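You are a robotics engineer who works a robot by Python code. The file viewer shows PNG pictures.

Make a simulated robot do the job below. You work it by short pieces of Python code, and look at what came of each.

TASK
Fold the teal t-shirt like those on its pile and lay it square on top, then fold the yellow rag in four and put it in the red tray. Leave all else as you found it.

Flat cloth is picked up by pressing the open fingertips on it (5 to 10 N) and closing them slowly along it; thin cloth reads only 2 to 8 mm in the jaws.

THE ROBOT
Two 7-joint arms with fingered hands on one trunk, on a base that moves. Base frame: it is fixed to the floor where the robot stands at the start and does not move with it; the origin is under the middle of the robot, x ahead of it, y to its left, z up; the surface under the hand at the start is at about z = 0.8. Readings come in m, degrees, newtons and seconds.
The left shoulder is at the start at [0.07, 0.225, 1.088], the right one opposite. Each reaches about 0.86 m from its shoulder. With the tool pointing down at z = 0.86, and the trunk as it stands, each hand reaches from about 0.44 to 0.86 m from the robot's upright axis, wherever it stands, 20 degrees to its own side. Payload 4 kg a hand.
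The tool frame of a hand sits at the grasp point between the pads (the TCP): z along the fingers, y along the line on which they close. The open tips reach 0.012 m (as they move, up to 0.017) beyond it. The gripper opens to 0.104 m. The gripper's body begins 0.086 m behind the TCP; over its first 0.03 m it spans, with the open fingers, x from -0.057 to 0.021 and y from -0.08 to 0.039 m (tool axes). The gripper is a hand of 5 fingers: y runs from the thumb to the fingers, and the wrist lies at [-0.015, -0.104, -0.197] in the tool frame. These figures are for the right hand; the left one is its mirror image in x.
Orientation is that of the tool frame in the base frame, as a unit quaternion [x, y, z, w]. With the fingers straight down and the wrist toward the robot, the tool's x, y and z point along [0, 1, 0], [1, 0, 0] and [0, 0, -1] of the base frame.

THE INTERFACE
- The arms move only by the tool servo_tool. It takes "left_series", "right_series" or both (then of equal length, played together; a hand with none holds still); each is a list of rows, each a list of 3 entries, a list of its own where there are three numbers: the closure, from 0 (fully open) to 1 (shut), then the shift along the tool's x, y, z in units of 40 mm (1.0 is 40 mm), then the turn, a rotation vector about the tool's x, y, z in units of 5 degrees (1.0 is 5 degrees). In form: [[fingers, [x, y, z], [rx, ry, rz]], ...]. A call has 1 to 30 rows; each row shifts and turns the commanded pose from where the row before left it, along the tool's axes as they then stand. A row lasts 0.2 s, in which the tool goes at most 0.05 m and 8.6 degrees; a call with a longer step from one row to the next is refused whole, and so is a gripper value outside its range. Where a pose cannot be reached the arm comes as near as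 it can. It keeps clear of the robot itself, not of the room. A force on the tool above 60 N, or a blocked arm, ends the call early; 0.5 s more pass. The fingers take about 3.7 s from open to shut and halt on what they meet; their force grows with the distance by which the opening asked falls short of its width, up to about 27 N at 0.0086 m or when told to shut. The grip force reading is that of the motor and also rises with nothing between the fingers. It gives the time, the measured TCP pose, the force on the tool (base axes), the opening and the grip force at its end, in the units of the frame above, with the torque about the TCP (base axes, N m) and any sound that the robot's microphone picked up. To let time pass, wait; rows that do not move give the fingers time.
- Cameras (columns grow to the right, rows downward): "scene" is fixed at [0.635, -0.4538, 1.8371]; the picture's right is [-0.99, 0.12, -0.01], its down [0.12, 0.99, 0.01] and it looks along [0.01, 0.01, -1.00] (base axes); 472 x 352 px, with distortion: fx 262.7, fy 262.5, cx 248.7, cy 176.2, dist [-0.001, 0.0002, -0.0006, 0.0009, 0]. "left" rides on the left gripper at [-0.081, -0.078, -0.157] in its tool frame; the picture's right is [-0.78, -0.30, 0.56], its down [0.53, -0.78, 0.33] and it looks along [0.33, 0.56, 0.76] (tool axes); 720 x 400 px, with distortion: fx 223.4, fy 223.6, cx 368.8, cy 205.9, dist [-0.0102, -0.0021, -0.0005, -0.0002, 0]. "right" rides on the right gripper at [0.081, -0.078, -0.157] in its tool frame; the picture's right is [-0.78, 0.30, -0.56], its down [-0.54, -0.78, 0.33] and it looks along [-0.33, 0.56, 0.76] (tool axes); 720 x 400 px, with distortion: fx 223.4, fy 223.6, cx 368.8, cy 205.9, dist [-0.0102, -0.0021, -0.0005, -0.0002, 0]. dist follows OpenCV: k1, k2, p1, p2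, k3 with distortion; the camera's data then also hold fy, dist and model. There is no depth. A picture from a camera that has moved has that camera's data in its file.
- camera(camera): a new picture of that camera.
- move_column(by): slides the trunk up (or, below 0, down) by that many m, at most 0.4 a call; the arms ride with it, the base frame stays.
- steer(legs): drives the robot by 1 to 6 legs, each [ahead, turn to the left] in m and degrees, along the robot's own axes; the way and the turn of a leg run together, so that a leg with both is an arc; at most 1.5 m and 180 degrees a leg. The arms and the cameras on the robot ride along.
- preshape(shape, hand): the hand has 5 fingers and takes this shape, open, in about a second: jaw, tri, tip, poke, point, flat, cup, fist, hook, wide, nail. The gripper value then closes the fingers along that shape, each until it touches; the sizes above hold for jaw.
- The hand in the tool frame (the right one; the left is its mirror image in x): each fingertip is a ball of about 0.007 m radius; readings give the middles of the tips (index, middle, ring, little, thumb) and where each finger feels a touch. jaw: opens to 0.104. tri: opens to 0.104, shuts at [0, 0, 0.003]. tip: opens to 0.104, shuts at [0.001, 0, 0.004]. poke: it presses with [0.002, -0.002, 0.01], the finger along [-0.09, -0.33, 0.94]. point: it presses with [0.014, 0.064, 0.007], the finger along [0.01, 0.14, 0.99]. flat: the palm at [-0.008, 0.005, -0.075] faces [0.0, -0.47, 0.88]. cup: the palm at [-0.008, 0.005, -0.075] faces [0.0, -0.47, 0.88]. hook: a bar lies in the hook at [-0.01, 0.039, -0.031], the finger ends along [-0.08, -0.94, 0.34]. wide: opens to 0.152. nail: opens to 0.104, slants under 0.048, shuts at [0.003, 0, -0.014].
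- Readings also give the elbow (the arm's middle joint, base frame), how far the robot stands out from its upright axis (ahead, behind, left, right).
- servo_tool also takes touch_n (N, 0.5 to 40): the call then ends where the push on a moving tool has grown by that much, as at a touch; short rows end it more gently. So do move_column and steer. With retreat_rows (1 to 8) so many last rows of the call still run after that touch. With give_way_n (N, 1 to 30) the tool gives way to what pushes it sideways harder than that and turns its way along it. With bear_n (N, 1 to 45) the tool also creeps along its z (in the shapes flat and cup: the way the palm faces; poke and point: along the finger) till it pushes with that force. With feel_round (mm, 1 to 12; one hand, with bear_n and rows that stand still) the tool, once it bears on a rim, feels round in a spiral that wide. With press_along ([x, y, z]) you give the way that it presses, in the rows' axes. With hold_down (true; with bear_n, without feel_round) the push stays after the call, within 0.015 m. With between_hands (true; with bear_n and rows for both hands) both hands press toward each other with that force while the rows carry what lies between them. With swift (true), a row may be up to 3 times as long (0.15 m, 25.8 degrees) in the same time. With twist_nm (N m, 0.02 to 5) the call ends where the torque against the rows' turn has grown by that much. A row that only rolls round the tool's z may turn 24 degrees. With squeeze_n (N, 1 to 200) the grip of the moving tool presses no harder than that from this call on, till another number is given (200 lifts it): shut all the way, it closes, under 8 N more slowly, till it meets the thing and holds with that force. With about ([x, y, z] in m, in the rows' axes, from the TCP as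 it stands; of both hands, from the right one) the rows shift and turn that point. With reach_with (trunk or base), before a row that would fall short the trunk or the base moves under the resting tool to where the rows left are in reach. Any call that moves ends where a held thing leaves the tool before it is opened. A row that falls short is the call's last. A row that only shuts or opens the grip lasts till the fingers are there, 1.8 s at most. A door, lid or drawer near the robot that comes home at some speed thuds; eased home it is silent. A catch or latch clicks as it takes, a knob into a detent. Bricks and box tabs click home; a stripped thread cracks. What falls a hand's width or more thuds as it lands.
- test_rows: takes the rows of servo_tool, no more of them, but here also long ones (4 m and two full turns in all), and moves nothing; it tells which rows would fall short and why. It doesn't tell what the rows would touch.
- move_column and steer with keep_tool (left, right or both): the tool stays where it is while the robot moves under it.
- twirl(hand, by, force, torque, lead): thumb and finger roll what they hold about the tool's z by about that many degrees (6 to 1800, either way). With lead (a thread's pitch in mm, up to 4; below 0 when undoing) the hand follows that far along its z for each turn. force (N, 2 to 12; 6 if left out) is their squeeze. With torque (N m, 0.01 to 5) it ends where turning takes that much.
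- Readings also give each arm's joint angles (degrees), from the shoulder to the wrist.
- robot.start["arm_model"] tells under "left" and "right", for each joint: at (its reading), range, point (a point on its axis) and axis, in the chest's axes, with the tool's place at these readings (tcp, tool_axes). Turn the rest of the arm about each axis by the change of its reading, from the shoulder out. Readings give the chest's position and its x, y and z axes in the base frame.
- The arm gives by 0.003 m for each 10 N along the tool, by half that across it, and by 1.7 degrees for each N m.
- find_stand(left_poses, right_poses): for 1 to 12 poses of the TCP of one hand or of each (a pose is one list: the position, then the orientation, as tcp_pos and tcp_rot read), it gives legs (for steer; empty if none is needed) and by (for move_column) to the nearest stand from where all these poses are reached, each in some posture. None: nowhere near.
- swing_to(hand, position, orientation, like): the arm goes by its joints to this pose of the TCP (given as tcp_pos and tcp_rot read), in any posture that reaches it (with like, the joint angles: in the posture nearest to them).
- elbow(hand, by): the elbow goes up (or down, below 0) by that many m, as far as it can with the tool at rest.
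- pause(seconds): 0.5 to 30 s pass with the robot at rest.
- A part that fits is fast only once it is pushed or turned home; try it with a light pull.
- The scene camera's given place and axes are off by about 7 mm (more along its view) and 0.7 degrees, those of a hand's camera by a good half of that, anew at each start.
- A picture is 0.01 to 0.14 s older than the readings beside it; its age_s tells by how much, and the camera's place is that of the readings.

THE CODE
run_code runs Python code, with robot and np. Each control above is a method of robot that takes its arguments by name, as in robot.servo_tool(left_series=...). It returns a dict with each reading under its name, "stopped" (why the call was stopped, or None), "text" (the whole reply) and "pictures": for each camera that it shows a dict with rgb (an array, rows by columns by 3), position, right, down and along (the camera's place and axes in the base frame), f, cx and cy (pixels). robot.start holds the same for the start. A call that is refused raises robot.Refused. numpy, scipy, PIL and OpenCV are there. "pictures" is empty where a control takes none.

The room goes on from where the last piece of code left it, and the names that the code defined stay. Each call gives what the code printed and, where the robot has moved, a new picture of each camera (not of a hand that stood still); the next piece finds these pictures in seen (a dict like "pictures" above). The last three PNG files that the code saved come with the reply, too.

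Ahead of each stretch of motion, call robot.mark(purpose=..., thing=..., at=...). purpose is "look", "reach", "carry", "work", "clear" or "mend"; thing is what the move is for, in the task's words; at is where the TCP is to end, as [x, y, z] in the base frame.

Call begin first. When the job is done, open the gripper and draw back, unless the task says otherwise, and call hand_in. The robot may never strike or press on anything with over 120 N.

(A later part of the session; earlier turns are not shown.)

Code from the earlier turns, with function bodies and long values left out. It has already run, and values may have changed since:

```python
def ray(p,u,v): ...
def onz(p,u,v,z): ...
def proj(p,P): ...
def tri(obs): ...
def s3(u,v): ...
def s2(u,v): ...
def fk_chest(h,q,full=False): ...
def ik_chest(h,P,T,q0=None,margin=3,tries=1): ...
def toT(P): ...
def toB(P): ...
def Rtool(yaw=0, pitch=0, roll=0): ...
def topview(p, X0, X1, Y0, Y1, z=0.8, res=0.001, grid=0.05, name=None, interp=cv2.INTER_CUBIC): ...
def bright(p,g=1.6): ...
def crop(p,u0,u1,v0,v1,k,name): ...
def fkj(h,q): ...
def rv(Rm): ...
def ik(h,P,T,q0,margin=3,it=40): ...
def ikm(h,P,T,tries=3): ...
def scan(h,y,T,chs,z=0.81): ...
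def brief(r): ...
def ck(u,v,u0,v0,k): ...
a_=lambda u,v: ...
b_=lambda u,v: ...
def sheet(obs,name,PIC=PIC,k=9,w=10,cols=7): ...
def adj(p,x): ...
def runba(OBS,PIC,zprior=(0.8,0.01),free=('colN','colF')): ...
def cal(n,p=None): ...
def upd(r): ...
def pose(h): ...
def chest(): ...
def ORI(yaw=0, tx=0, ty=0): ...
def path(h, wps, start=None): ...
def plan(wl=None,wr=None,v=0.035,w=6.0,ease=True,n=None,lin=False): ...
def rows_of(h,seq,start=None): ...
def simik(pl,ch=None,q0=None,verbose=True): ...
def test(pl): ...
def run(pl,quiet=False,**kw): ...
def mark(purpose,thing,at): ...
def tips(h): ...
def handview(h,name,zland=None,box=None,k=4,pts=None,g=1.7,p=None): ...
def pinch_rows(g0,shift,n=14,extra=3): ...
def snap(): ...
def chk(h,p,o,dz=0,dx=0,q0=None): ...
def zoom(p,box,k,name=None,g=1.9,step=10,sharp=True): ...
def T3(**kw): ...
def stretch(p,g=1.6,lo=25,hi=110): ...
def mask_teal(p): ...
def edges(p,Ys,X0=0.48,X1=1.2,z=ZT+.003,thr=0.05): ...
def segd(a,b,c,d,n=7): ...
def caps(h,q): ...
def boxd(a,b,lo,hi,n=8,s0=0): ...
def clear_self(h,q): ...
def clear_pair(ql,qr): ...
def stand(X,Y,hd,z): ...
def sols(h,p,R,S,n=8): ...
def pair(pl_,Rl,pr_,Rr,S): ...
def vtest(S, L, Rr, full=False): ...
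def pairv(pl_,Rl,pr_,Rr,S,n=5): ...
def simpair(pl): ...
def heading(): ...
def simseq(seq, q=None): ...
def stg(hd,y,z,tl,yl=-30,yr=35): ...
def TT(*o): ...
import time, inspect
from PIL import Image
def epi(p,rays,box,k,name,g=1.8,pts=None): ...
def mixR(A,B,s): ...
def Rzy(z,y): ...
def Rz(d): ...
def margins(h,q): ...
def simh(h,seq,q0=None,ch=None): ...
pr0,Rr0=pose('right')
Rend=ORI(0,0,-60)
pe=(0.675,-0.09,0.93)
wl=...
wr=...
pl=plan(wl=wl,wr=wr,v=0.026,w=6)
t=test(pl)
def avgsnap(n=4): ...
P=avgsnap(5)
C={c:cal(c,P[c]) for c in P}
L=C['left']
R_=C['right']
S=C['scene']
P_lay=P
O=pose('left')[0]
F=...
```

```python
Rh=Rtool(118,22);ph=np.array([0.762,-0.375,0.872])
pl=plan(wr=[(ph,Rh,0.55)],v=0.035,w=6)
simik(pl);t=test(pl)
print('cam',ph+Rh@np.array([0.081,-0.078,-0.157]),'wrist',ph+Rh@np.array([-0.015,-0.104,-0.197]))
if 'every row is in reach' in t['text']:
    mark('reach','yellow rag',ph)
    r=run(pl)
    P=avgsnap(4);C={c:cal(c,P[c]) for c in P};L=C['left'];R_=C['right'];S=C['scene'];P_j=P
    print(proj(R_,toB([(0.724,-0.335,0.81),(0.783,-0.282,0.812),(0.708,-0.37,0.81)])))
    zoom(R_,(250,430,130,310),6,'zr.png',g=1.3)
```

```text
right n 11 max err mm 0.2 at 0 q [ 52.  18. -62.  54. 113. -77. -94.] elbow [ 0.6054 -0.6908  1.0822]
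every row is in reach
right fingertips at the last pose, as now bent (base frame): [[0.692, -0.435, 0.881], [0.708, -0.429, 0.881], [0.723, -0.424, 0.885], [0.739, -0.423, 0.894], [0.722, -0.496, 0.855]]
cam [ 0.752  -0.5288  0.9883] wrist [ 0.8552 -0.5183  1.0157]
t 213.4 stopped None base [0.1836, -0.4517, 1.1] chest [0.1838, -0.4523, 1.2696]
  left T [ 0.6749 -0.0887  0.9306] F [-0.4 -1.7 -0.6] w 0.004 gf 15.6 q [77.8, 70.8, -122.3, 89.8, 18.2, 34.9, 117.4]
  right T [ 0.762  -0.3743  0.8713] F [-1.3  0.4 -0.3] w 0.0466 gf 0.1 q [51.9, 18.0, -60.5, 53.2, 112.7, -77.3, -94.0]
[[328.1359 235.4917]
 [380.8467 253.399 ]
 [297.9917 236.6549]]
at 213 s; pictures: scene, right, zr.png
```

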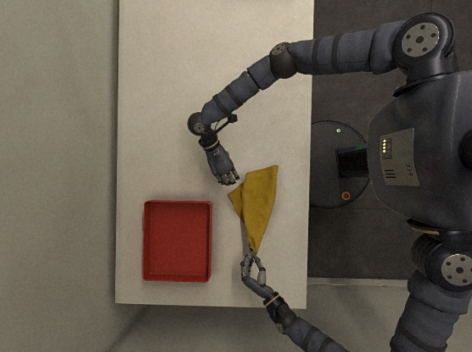

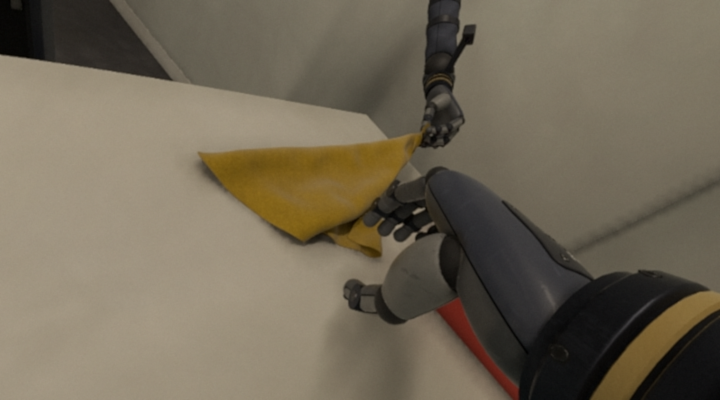

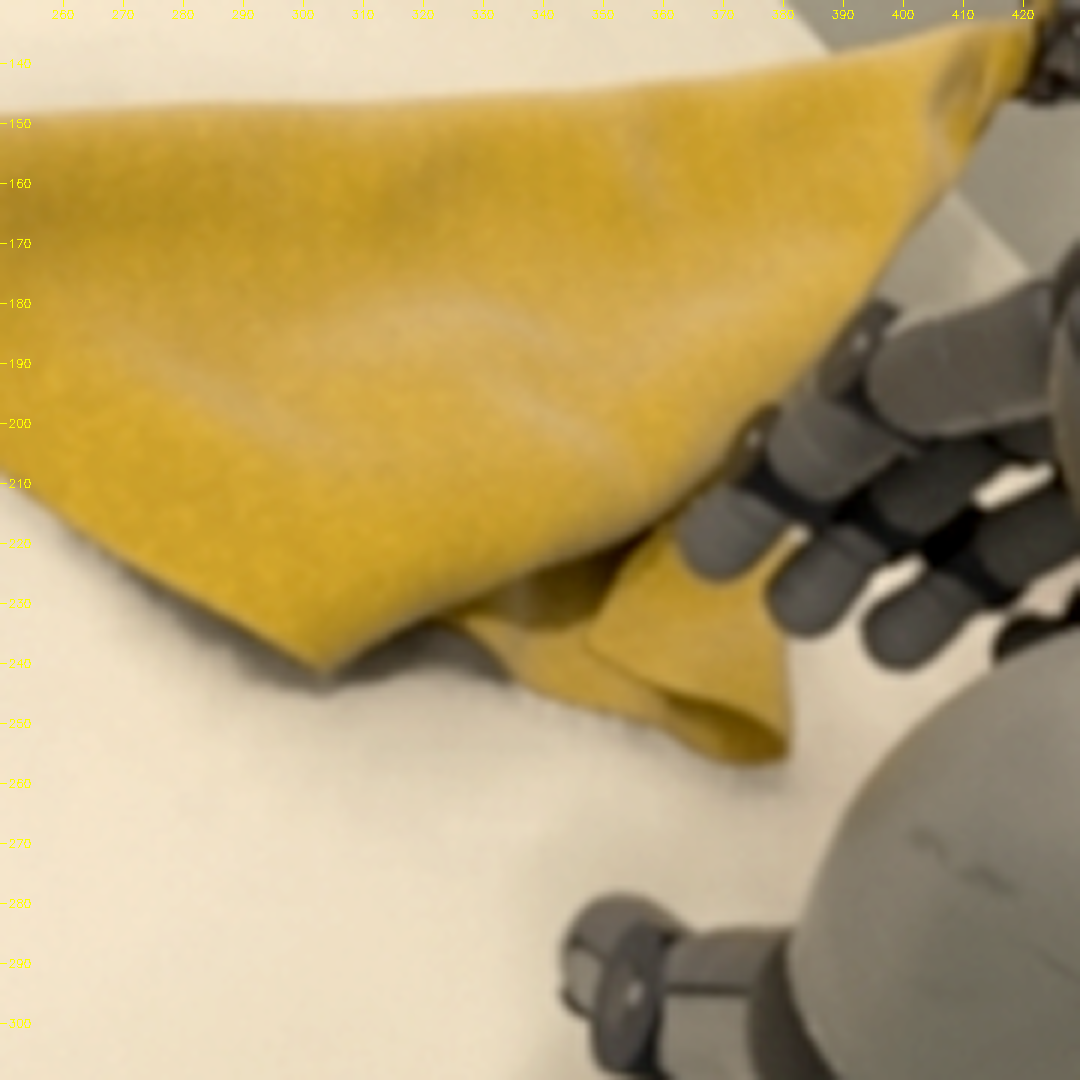

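```python
for nm,(u,v) in dict(C2=(347,236),edge1=(352,226),edge2=(361,216),rimtop=(362,245),H=(381,253),loopbot=(373,257),botrim=(345,246.5),botrim2=(334,241),G=(304,241)).items():
    print(nm,[np.round(toT(onz(R_,u,v,z)),3) for z in (0.803,0.81,0.82)])
Cl={c:cal(c,P_lay[c]) for c in P_lay}
print('H',TT((R_,381,253),(Cl['right'],404.5,163.5),(Cl['scene'],227,194.5)))
print('G',TT((R_,304,241),(Cl['right'],372,174),(Cl['scene'],246.5,172.5)))
zoom(R_,(315,395,205,270),13,'zr.png',g=1.3,step=5)
epi(Cl['right'],[(R_,347,236),(R_,352,226),(R_,362,245)],(370,415,130,175),22,'e1.png',g=1.3)
epi(Cl['left'],[(R_,347,236),(R_,352,226),(R_,362,245)],(380,450,210,260),14,'e2.png',g=1.3);
```

```text
C2 [array([ 0.737, -0.301,  0.803]), array([ 0.737, -0.31 ,  0.81 ]), array([ 0.738, -0.322,  0.82 ])]
edge1 [array([ 0.73 , -0.279,  0.803]), array([ 0.731, -0.289,  0.81 ]), array([ 0.732, -0.302,  0.82 ])]
edge2 [array([ 0.726, -0.245,  0.803]), array([ 0.727, -0.256,  0.81 ]), array([ 0.728, -0.272,  0.82 ])]
rimtop [array([ 0.758, -0.289,  0.803]), array([ 0.758, -0.299,  0.81 ]), array([ 0.758, -0.312,  0.82 ])]
H [array([ 0.784, -0.268,  0.803]), array([ 0.783, -0.278,  0.81 ]), array([ 0.781, -0.292,  0.82 ])]
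loopbot [array([ 0.78 , -0.288,  0.803]), array([ 0.779, -0.297,  0.81 ]), array([ 0.777, -0.31 ,  0.82 ])]
botrim [array([ 0.746, -0.317,  0.803]), array([ 0.746, -0.325,  0.81 ]), array([ 0.746, -0.337,  0.82 ])]
botrim2 [array([ 0.732, -0.326,  0.803]), array([ 0.733, -0.333,  0.81 ]), array([ 0.734, -0.344,  0.82 ])]
G [array([ 0.714, -0.361,  0.803]), array([ 0.715, -0.368,  0.81 ]), array([ 0.717, -0.377,  0.82 ])]
H (array([ 0.7822, -0.2826,  0.8129]), array([0.0004, 0.0006, 0.0003]))
G (array([ 0.7108, -0.368 ,  0.8084]), array([0.0043, 0.0021, 0.0028]))
at 213 s; pictures: zr.png, e1.png, e2.png
```

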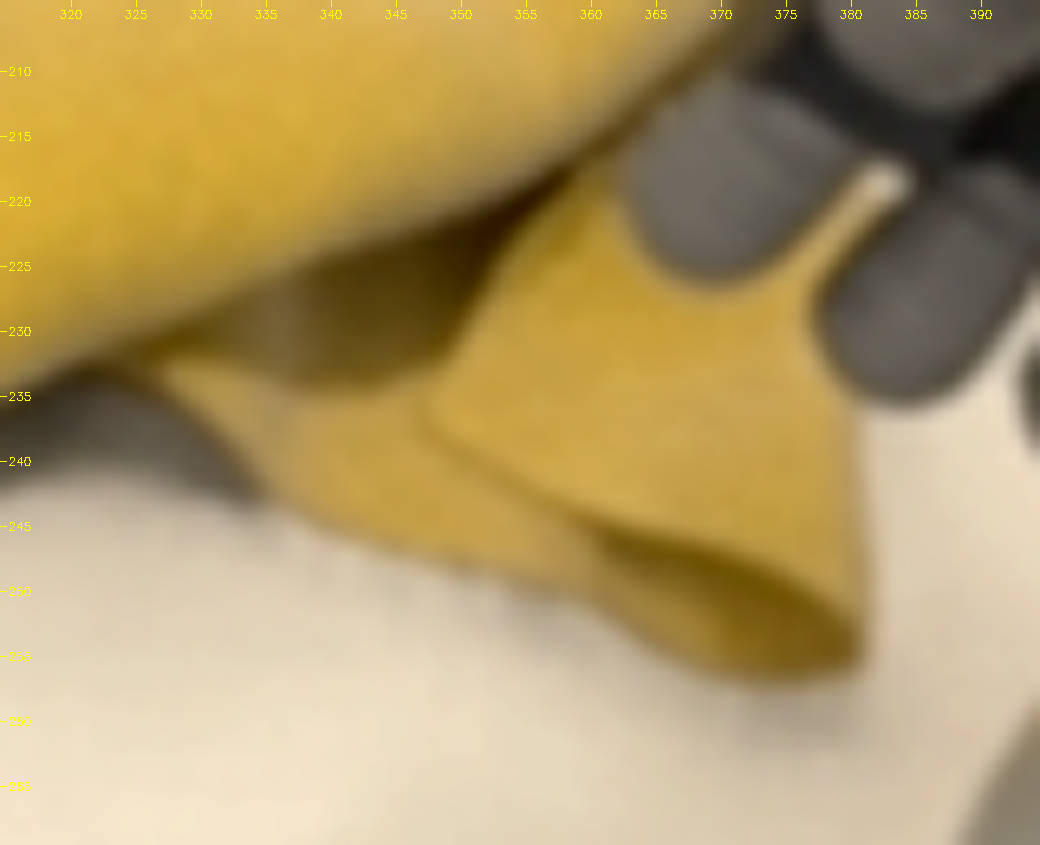

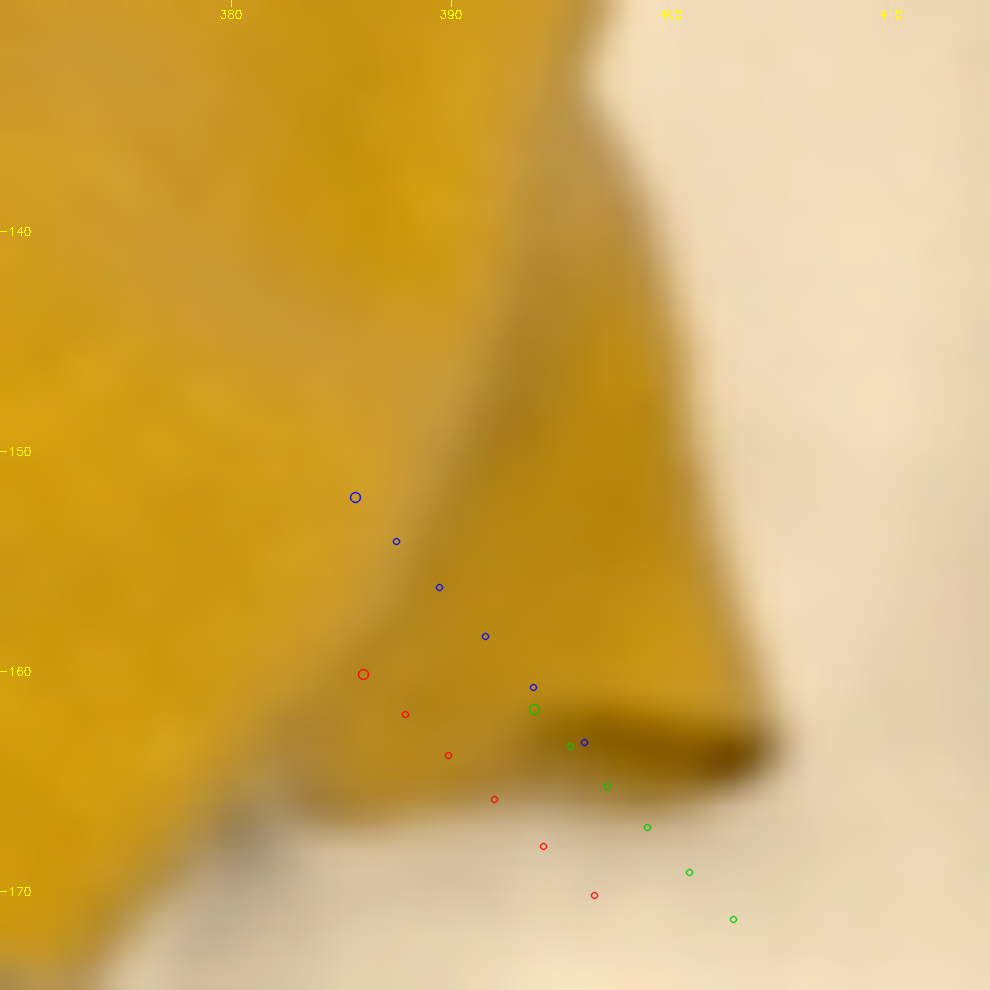

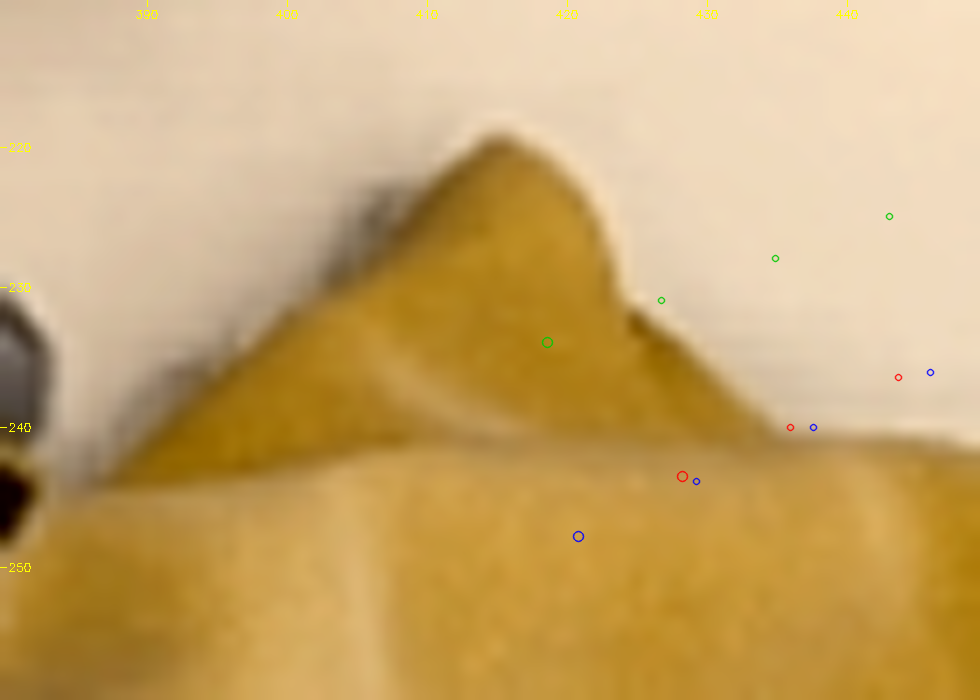

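```python
Ll=Cl['left'];Rl_=Cl['right'];Sl=Cl['scene']
zoom(Ll,(360,420,155,210),14,'a.png',g=1.4,step=5);zoom(Rl_,(410,460,145,185),18,'b.png',g=1.4,step=5)
print(TT((Ll,403,177),(Sl,211,202)))
print('bottom',toT(onz(Ll,389,198,0.8)),toT(onz(Ll,216,193,0.8)))
Image.fromarray(topview(bright(Sl,1.2),0.74,1.14,-0.34,0.10,z=0.853,res=0.0005)).save('t2.png')
```

```text
(array([ 0.8412, -0.2544,  0.8603]), array([0.0055, 0.0055]))
bottom [ 0.8466 -0.2544  0.8   ] [0.8433 0.0392 0.8   ]
at 213 s; pictures: a.png, b.png, t2.png
```

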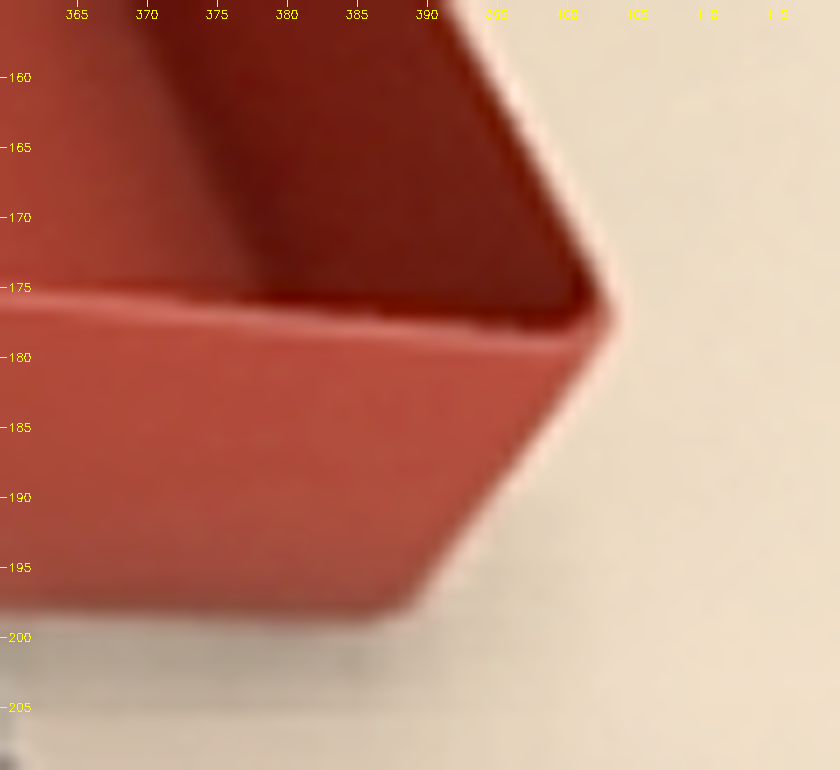

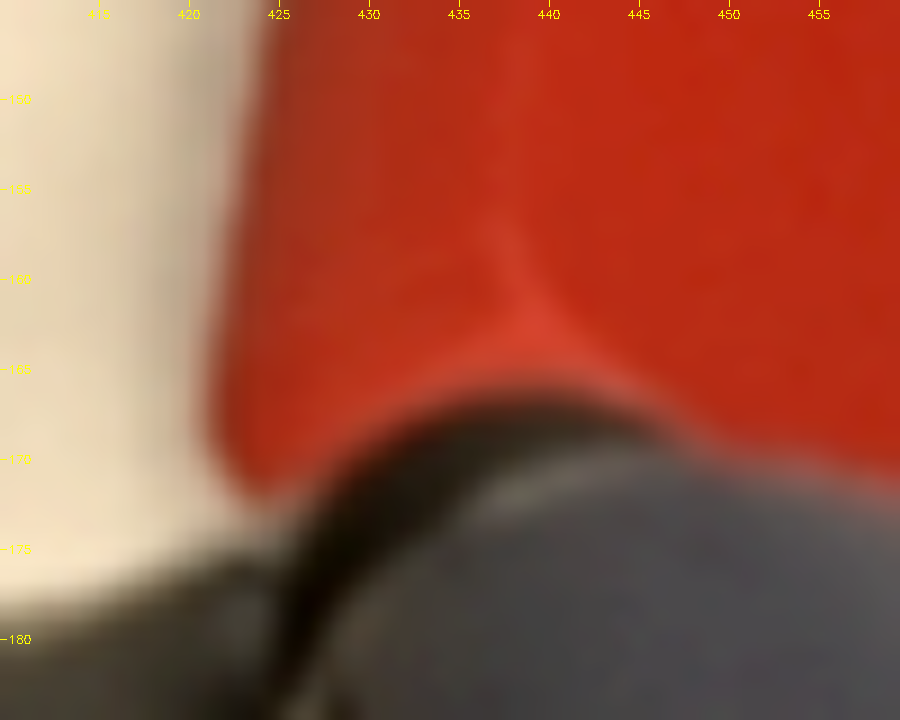

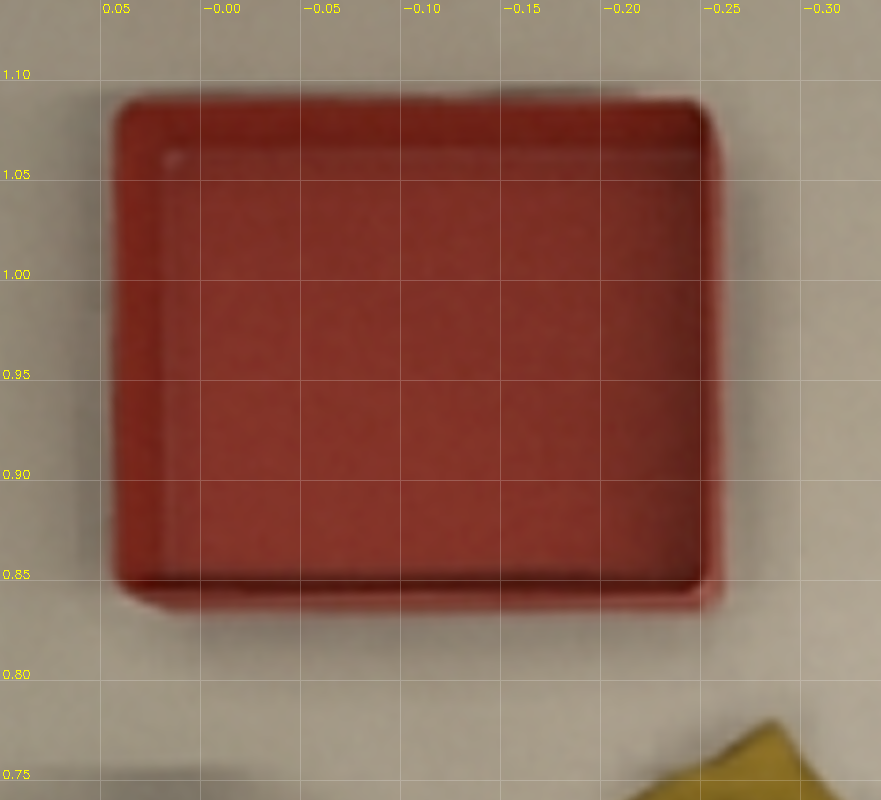

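```python
yawn=27.5;nn=np.array([np.cos(np.radians(yawn)),np.sin(np.radians(yawn)),0])
Rs_=Rtool(yawn,5)
def thumb_t(g): return np.array([0.0004,-0.0602+0.0527*g,0.003])
T0=np.array([0.737,-0.2905,0.8122]);g0=0.47
p_land=T0-Rs_@thumb_t(g0);print(p_land,'fingers',p_land+Rs_@np.array([-0.002,0.059-0.052*g0,0.004]))
pr0,Rr0=pose('right')
wr=[((0.762,-0.315,0.872),mixR(Rr0,Rs_,0.6),0.5),(p_land+np.array([0.002,-0.002,0.03]),Rs_,g0),(p_land,Rs_,g0)]
pl=plan(wr=wr,v=0.018,w=6.5)
simik(pl);t=test(pl)
# clearance of finger side to the tray corner
tc=np.array([0.845,-0.253])
print(min(min(np.linalg.norm((p+R@np.array([x,0.05,z]))[:2]-tc) for x in (-0.055,-0.03,0,0.02) for z in (-0.04,0)) for p,R,g in pl['right']))
if 'every row is in reach' in t['text']:
    mark('reach','yellow rag',p_land)
    r=run(pl);print(tips('right'))
    P=avgsnap(3);C={c:cal(c,P[c]) for c in P};R_=C['right']
    handview('right','hv.png',box=(270,450,180,340),k=6,p=P['right'],pts=[(0.737,-0.303,0.805),(0.782,-0.283,0.813)])
```

```text
[ 0.7683 -0.2747  0.8183] fingers [ 0.8    -0.2604  0.8173]
right n 20 max err mm 0.3 at 17 q [ 38.   7. -67.  80.   6. -61.  50.] elbow [ 0.5485 -0.6308  1.015 ]
every row is in reach
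right fingertips at the last pose, as now bent (base frame): [[0.756, -0.351, 0.817], [0.762, -0.367, 0.817], [0.769, -0.382, 0.821], [0.774, -0.396, 0.833], [0.701, -0.378, 0.812]]
0.03020610927586755
t 217.8 stopped None base [0.1836, -0.4517, 1.1] chest [0.1836, -0.4525, 1.2689]
  left T [ 0.675  -0.0889  0.9305] F [-0.3 -1.7 -0.8] w 0.004 gf 16.0 q [77.9, 70.9, -122.3, 89.8, 18.1, 34.9, 117.5]
  right T [ 0.7685 -0.2753  0.818 ] F [0.9 0.6 4.2] w 0.0536 gf 0.0 q [37.9, 6.8, -66.9, 80.5, 5.7, -61.4, 49.9]
[[ 0.7957 -0.2538  0.8184]
 [ 0.8042 -0.2697  0.8169]
 [ 0.8109 -0.284   0.8209]
 [ 0.8194 -0.2963  0.8333]
 [ 0.7385 -0.2913  0.8116]]
at 218 s; pictures: scene, right, hv.png
```

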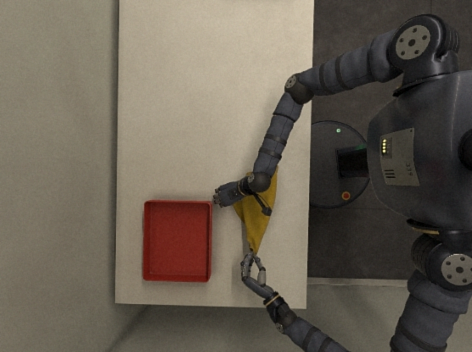

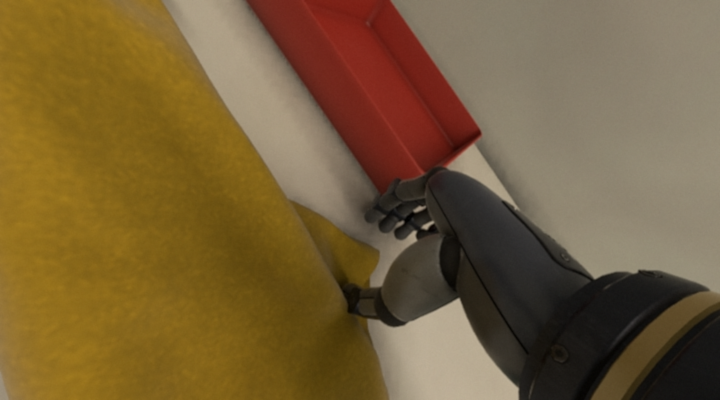

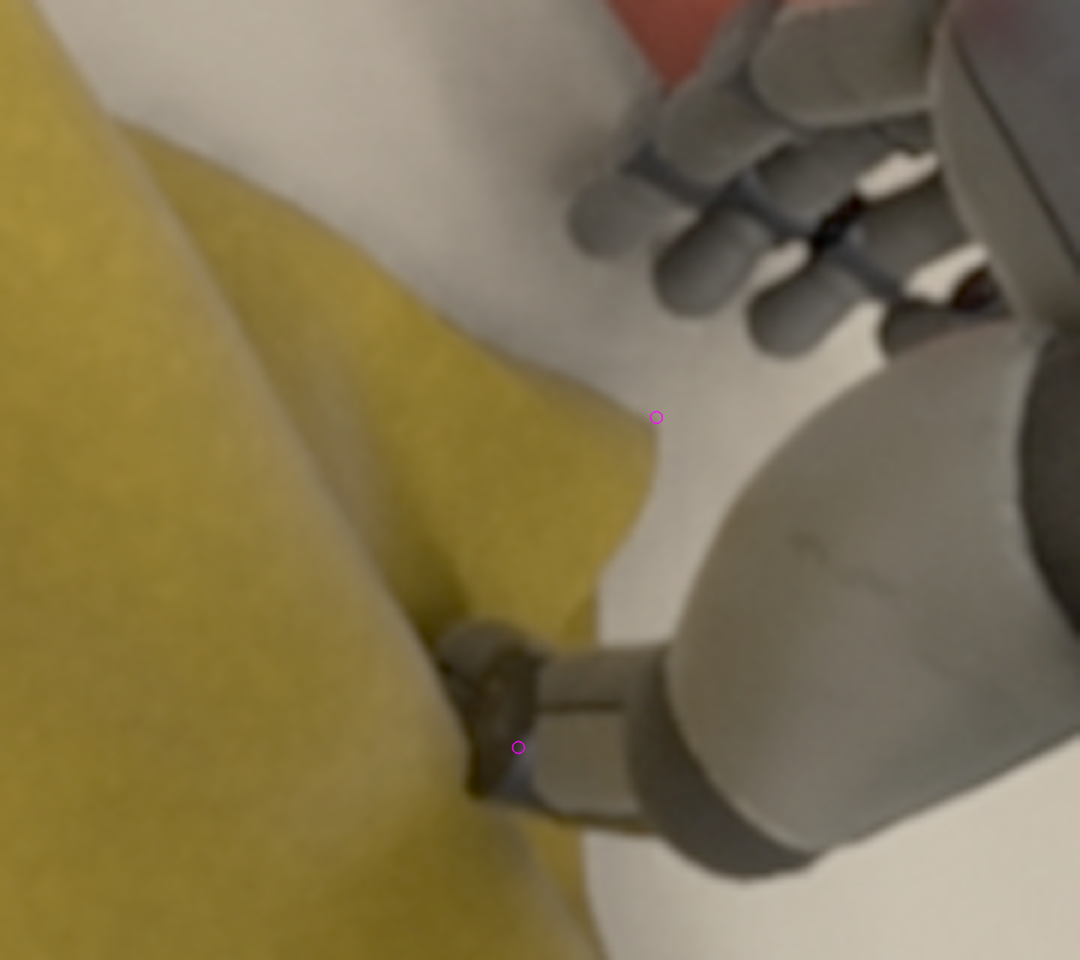

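```python
def sweep_seq(gA,gB,n,zth=0.8124):
    seq=[]
    for g in np.linspace(gA,gB,n+1)[1:]:
        T=T0+nn*(g-g0)*0.1047;T[2]=zth
        seq.append((T-Rs_@thumb_t(g),Rs_,float(g)))
    return seq
seq=sweep_seq(g0,0.74,7)
mark('work','yellow rag',sweep_seq(g0,1.0,1)[-1][0])
r=run({'right':seq},squeeze_n=16);print(tips('right'))
P=avgsnap(3)
handview('right','hv.png',box=(270,450,180,340),k=6,p=P['right'],pts=[(0.737,-0.303,0.805),(0.782,-0.283,0.813)])
zoom(cal('left',P['left']),(380,480,170,270),9,'zl.png',g=1.5);
```

```text
t 219.7 stopped None base [0.1836, -0.4517, 1.1] chest [0.1837, -0.4524, 1.2689]
  left T [ 0.675  -0.0889  0.9304] F [-0.2 -1.5 -0.8] w 0.004 gf 16.1 q [77.9, 70.8, -122.3, 89.8, 18.1, 34.9, 117.5]
  right T [ 0.7811 -0.2683  0.8165] F [-2.2  0.9  1.5] w 0.0283 gf 0.1 q [39.3, 5.0, -66.3, 76.3, 7.2, -59.7, 48.6]
[[ 0.7934 -0.2544  0.815 ]
 [ 0.8056 -0.2684  0.8157]
 [ 0.809  -0.2856  0.8178]
 [ 0.8167 -0.2976  0.8299]
 [ 0.7676 -0.2756  0.8144]]
at 220 s; pictures: scene, right, hv.png, zl.png
```

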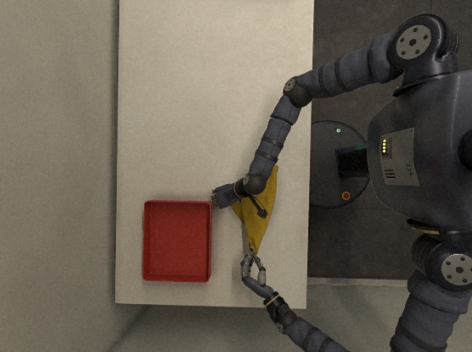

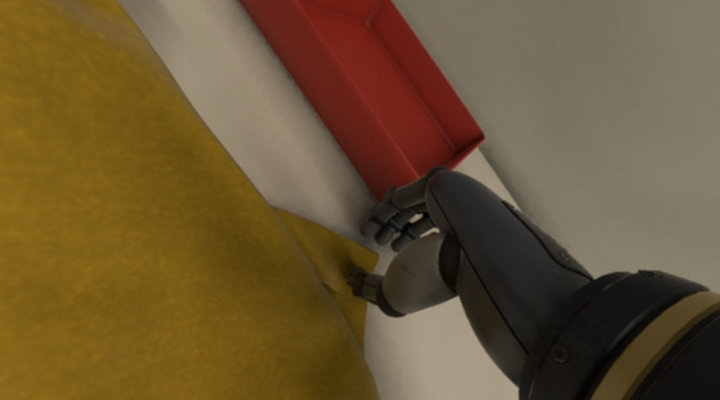

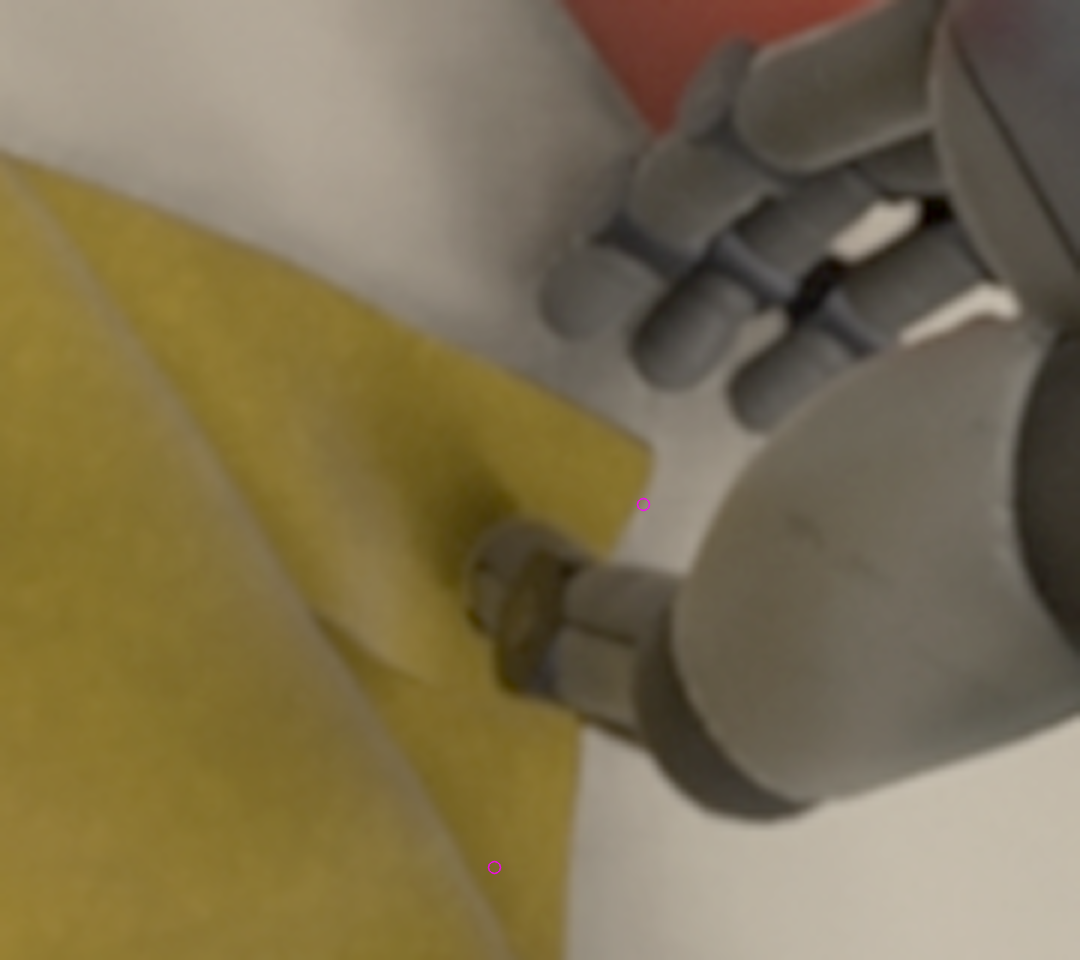

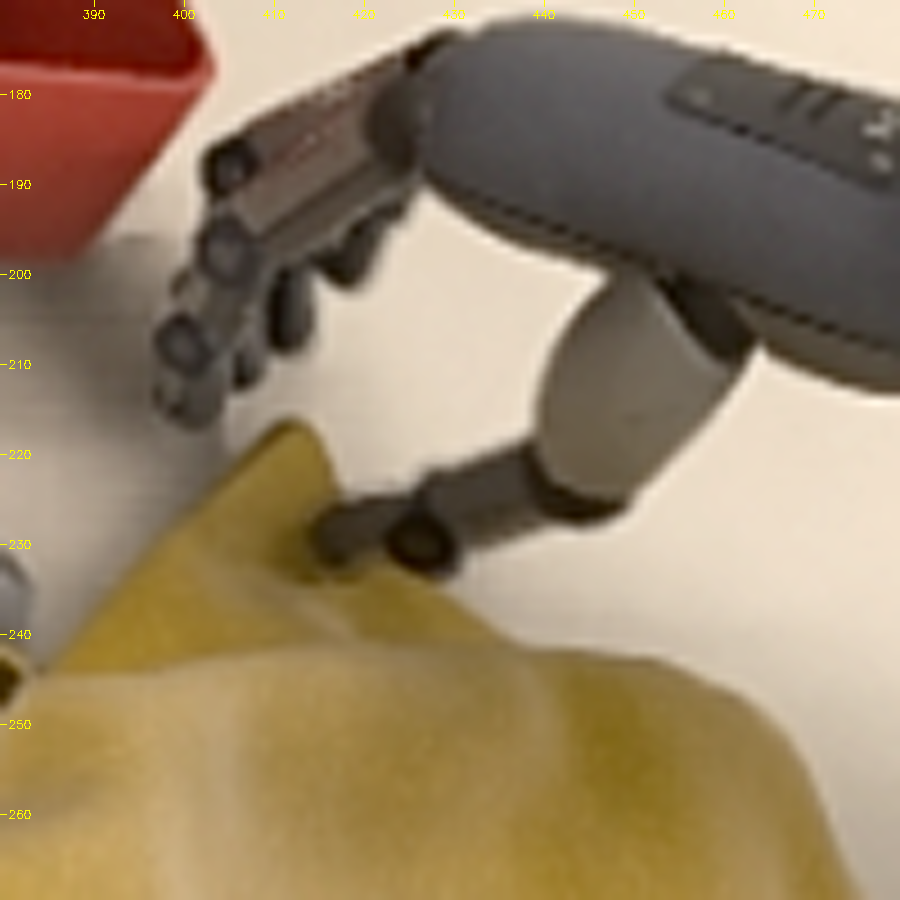

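```python
p1,R1=pose('right');side=np.array([-nn[1],nn[0],0])
pe=p1+nn*0.0205+side*0.002;pe[2]=0.8135
Re_=Rtool(yawn,2.5)
gs=[0.74,0.77,0.80,0.84,0.88,0.92,0.96,1.0,1.0,1.0]
fr=[0.16,0.36,0.55,0.68,0.78,0.87,0.95,1.0,1.0,1.0]
fz=[0.5,0.85,1,1,1,1,1,1,1,1]
seq=[]
for g,f,z in zip(gs,fr,fz):
    p=p1+(pe-p1)*f;p[2]=p1[2]+(pe[2]-p1[2])*z
    seq.append((p,mixR(R1,Re_,z),g))
mark('work','yellow rag',pe)
r=run({'right':seq},squeeze_n=16);print(tips('right'))
P=avgsnap(3)
handview('right','hv.png',box=(270,450,180,340),k=6,p=P['right'])
zoom(cal('left',P['left']),(370,470,165,265),9,'zl.png',g=1.5);
```

```text
t 222.6 stopped None base [0.1836, -0.4517, 1.1] chest [0.1836, -0.4524, 1.2689]
  left T [ 0.675  -0.0889  0.9305] F [-0.3 -1.5 -0.6] w 0.004 gf 15.7 q [77.9, 70.8, -122.3, 89.8, 18.1, 34.9, 117.5]
  right T [ 0.7982 -0.2575  0.8136] F [-2.1  0.   1.2] w 0.0083 gf 9.5 q [42.2, 1.3, -65.3, 68.5, 11.0, -58.5, 45.7]
[[ 0.802  -0.2481  0.8108]
 [ 0.8115 -0.2627  0.8109]
 [ 0.8162 -0.28    0.814 ]
 [ 0.8242 -0.2925  0.8251]
 [ 0.7916 -0.26    0.8119]]
at 223 s; pictures: scene, right, hv.png, zl.png
```

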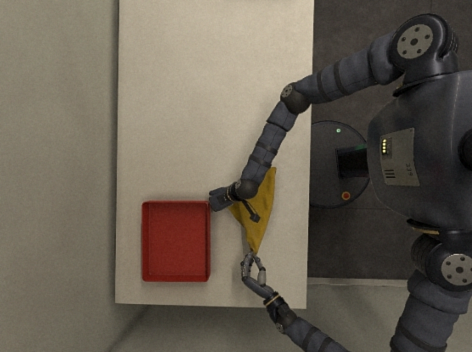

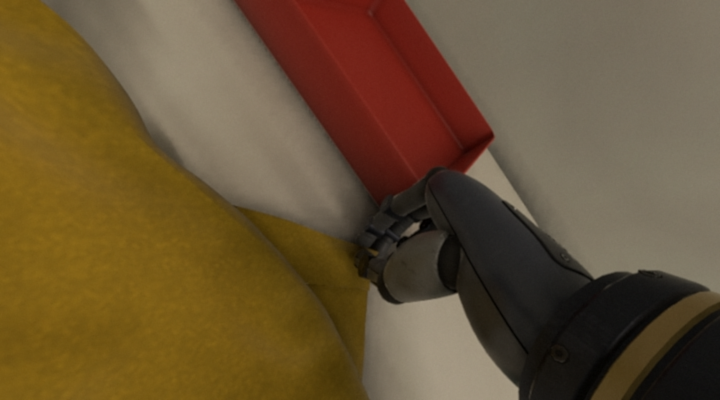

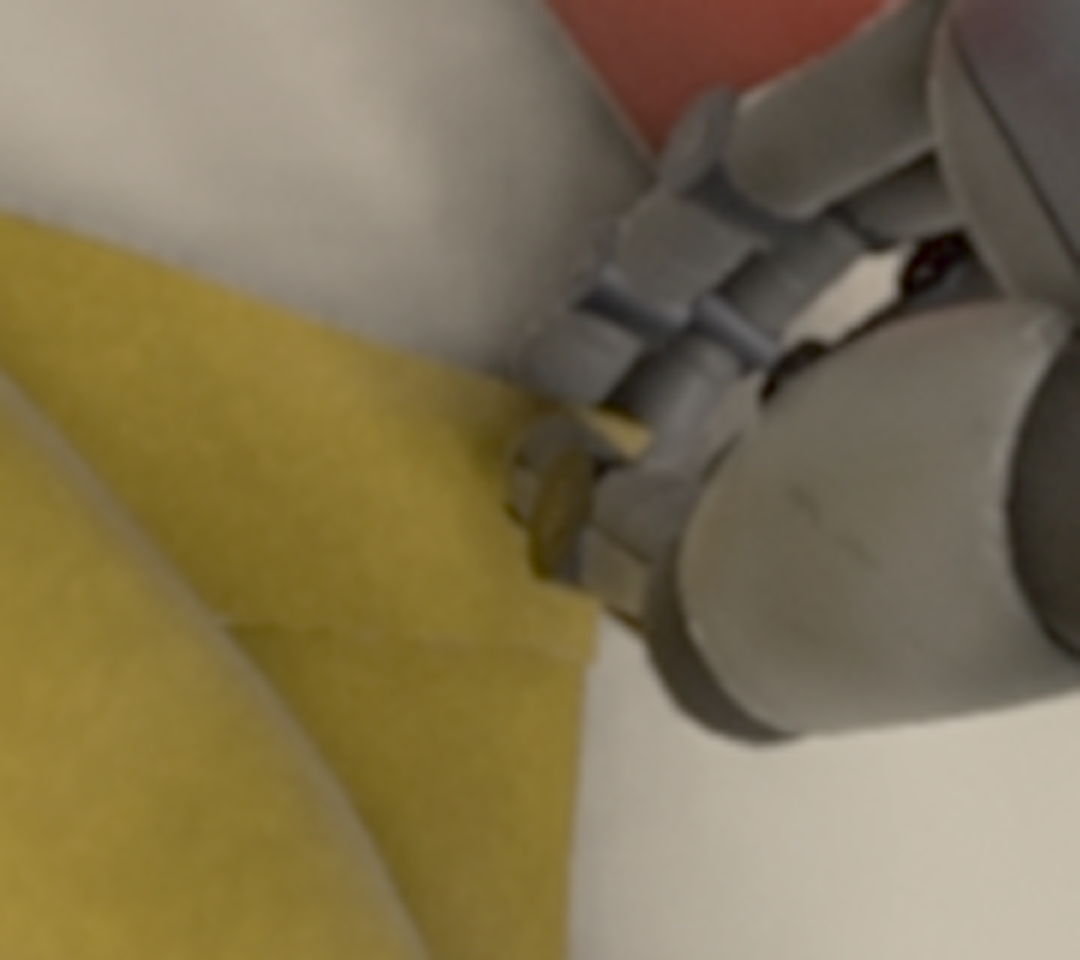

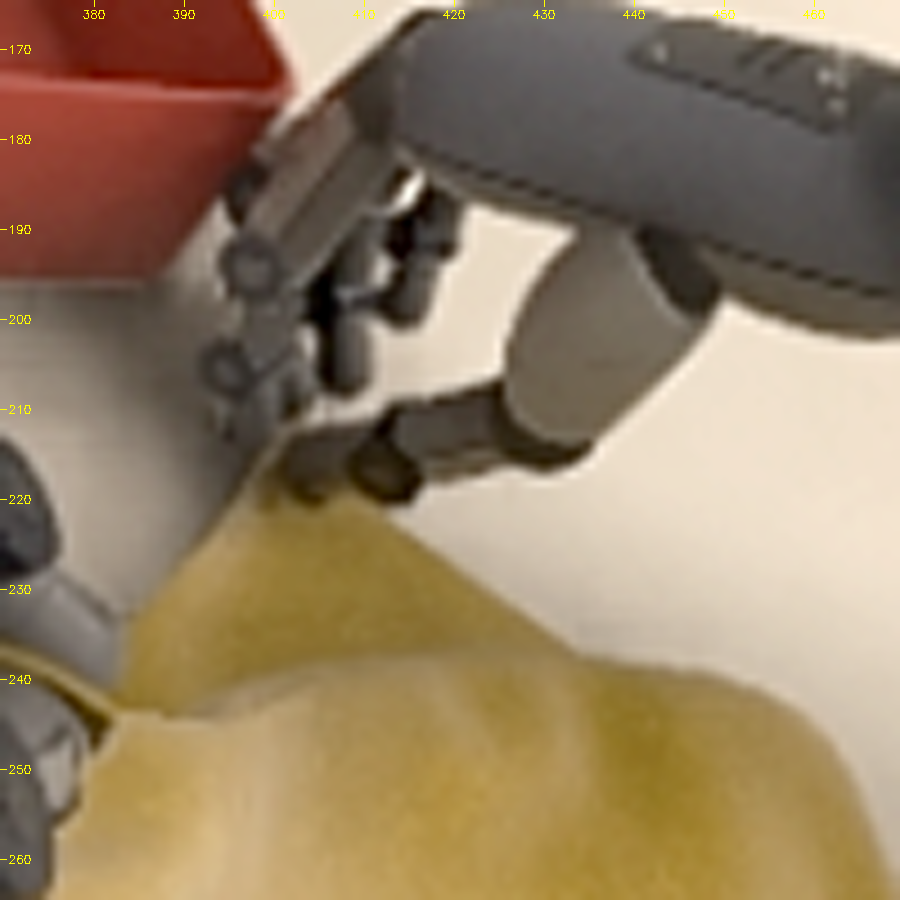

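```python
pl0,Rl0=pose('left');pr0,Rr0=pose('right')
RlE=ORI(-35,0,-45);RrE=ORI(0,0,22)
wl=[(pl0+np.array([0,-0.003,0.006]),Rl0,1.0),((0.68,-0.145,1.04),mixR(Rl0,RlE,0.45),1.0),((0.68,-0.27,1.17),RlE,1.0)]
wr=[(pr0-nn*0.018+np.array([0,0,0.016]),Rr0,1.0),((0.735,-0.355,0.975),mixR(Rr0,RrE,0.45),1.0),((0.68,-0.53,1.17),RrE,1.0)]
pl=plan(wl=wl,wr=wr,v=0.026,w=6)
print(np.round([np.linalg.norm(a[0]-b[0]) for a,b in zip(pl['left'],pl['right'])],3))
simik(pl);t=test(pl)
if 'every row is in reach' in t['text']:
    mark('work','yellow rag',(0.68,-0.53,1.17))
    r=run(pl)
    time.sleep(1.5)
    P=avgsnap(2);C={c:cal(c,P[c]) for c in P};L=C['left'];R_=C['right'];S=C['scene']
    Image.fromarray(bright(P['left'],1.5)['rgb']).resize((1440,800),Image.LANCZOS).save('l.png')
    Image.fromarray(bright(P['right'],1.5)['rgb']).resize((1440,800),Image.LANCZOS).save('r.png')
    zoom(P['scene'],(190,320,90,260),6,'s.png',g=1.4)
```

```text
[0.237 0.232 0.228 0.225 0.224 0.223 0.224 0.224 0.226 0.227 0.229 0.231
 0.234 0.236 0.239 0.243 0.246 0.25  0.254 0.257 0.259 0.26 ]
left n 22 max err mm 0.3 at 19 q [ 120.   65. -127.  122.  -13.   15.  142.] elbow [0.373  0.1149 1.3351]
right n 22 max err mm 0.2 at 1 q [  47.   39.  -17.  141.   58. -114.   73.] elbow [ 0.5673 -0.8119  1.1049]
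every row is in reach
left fingertips at the last pose, as now bent (base frame): [[0.644, -0.363, 1.175], [0.655, -0.353, 1.165], [0.663, -0.341, 1.156], [0.675, -0.326, 1.157], [0.642, -0.352, 1.171]]
right fingertips at the last pose, as now bent (base frame): [[0.619, -0.604, 1.17], [0.619, -0.619, 1.163], [0.614, -0.636, 1.16], [0.613, -0.654, 1.165], [0.604, -0.607, 1.17]]
t 227.5 stopped None base [0.1836, -0.4517, 1.1] chest [0.1836, -0.453, 1.2688]
  left T [ 0.68   -0.272   1.1692] F [-0.9  0.2 -1.3] w 0.0041 gf 15.6 q [120.1, 64.9, -127.9, 122.2, -11.5, 13.5, 140.4]
  right T [ 0.6807 -0.531   1.1699] F [ 0.   0.5 -1. ] w 0.0011 gf 16.3 q [55.4, 52.8, -29.6, 140.9, 64.6, -100.0, 81.0]
at 230 s; pictures: scene, right, left, l.png, r.png, s.png
```

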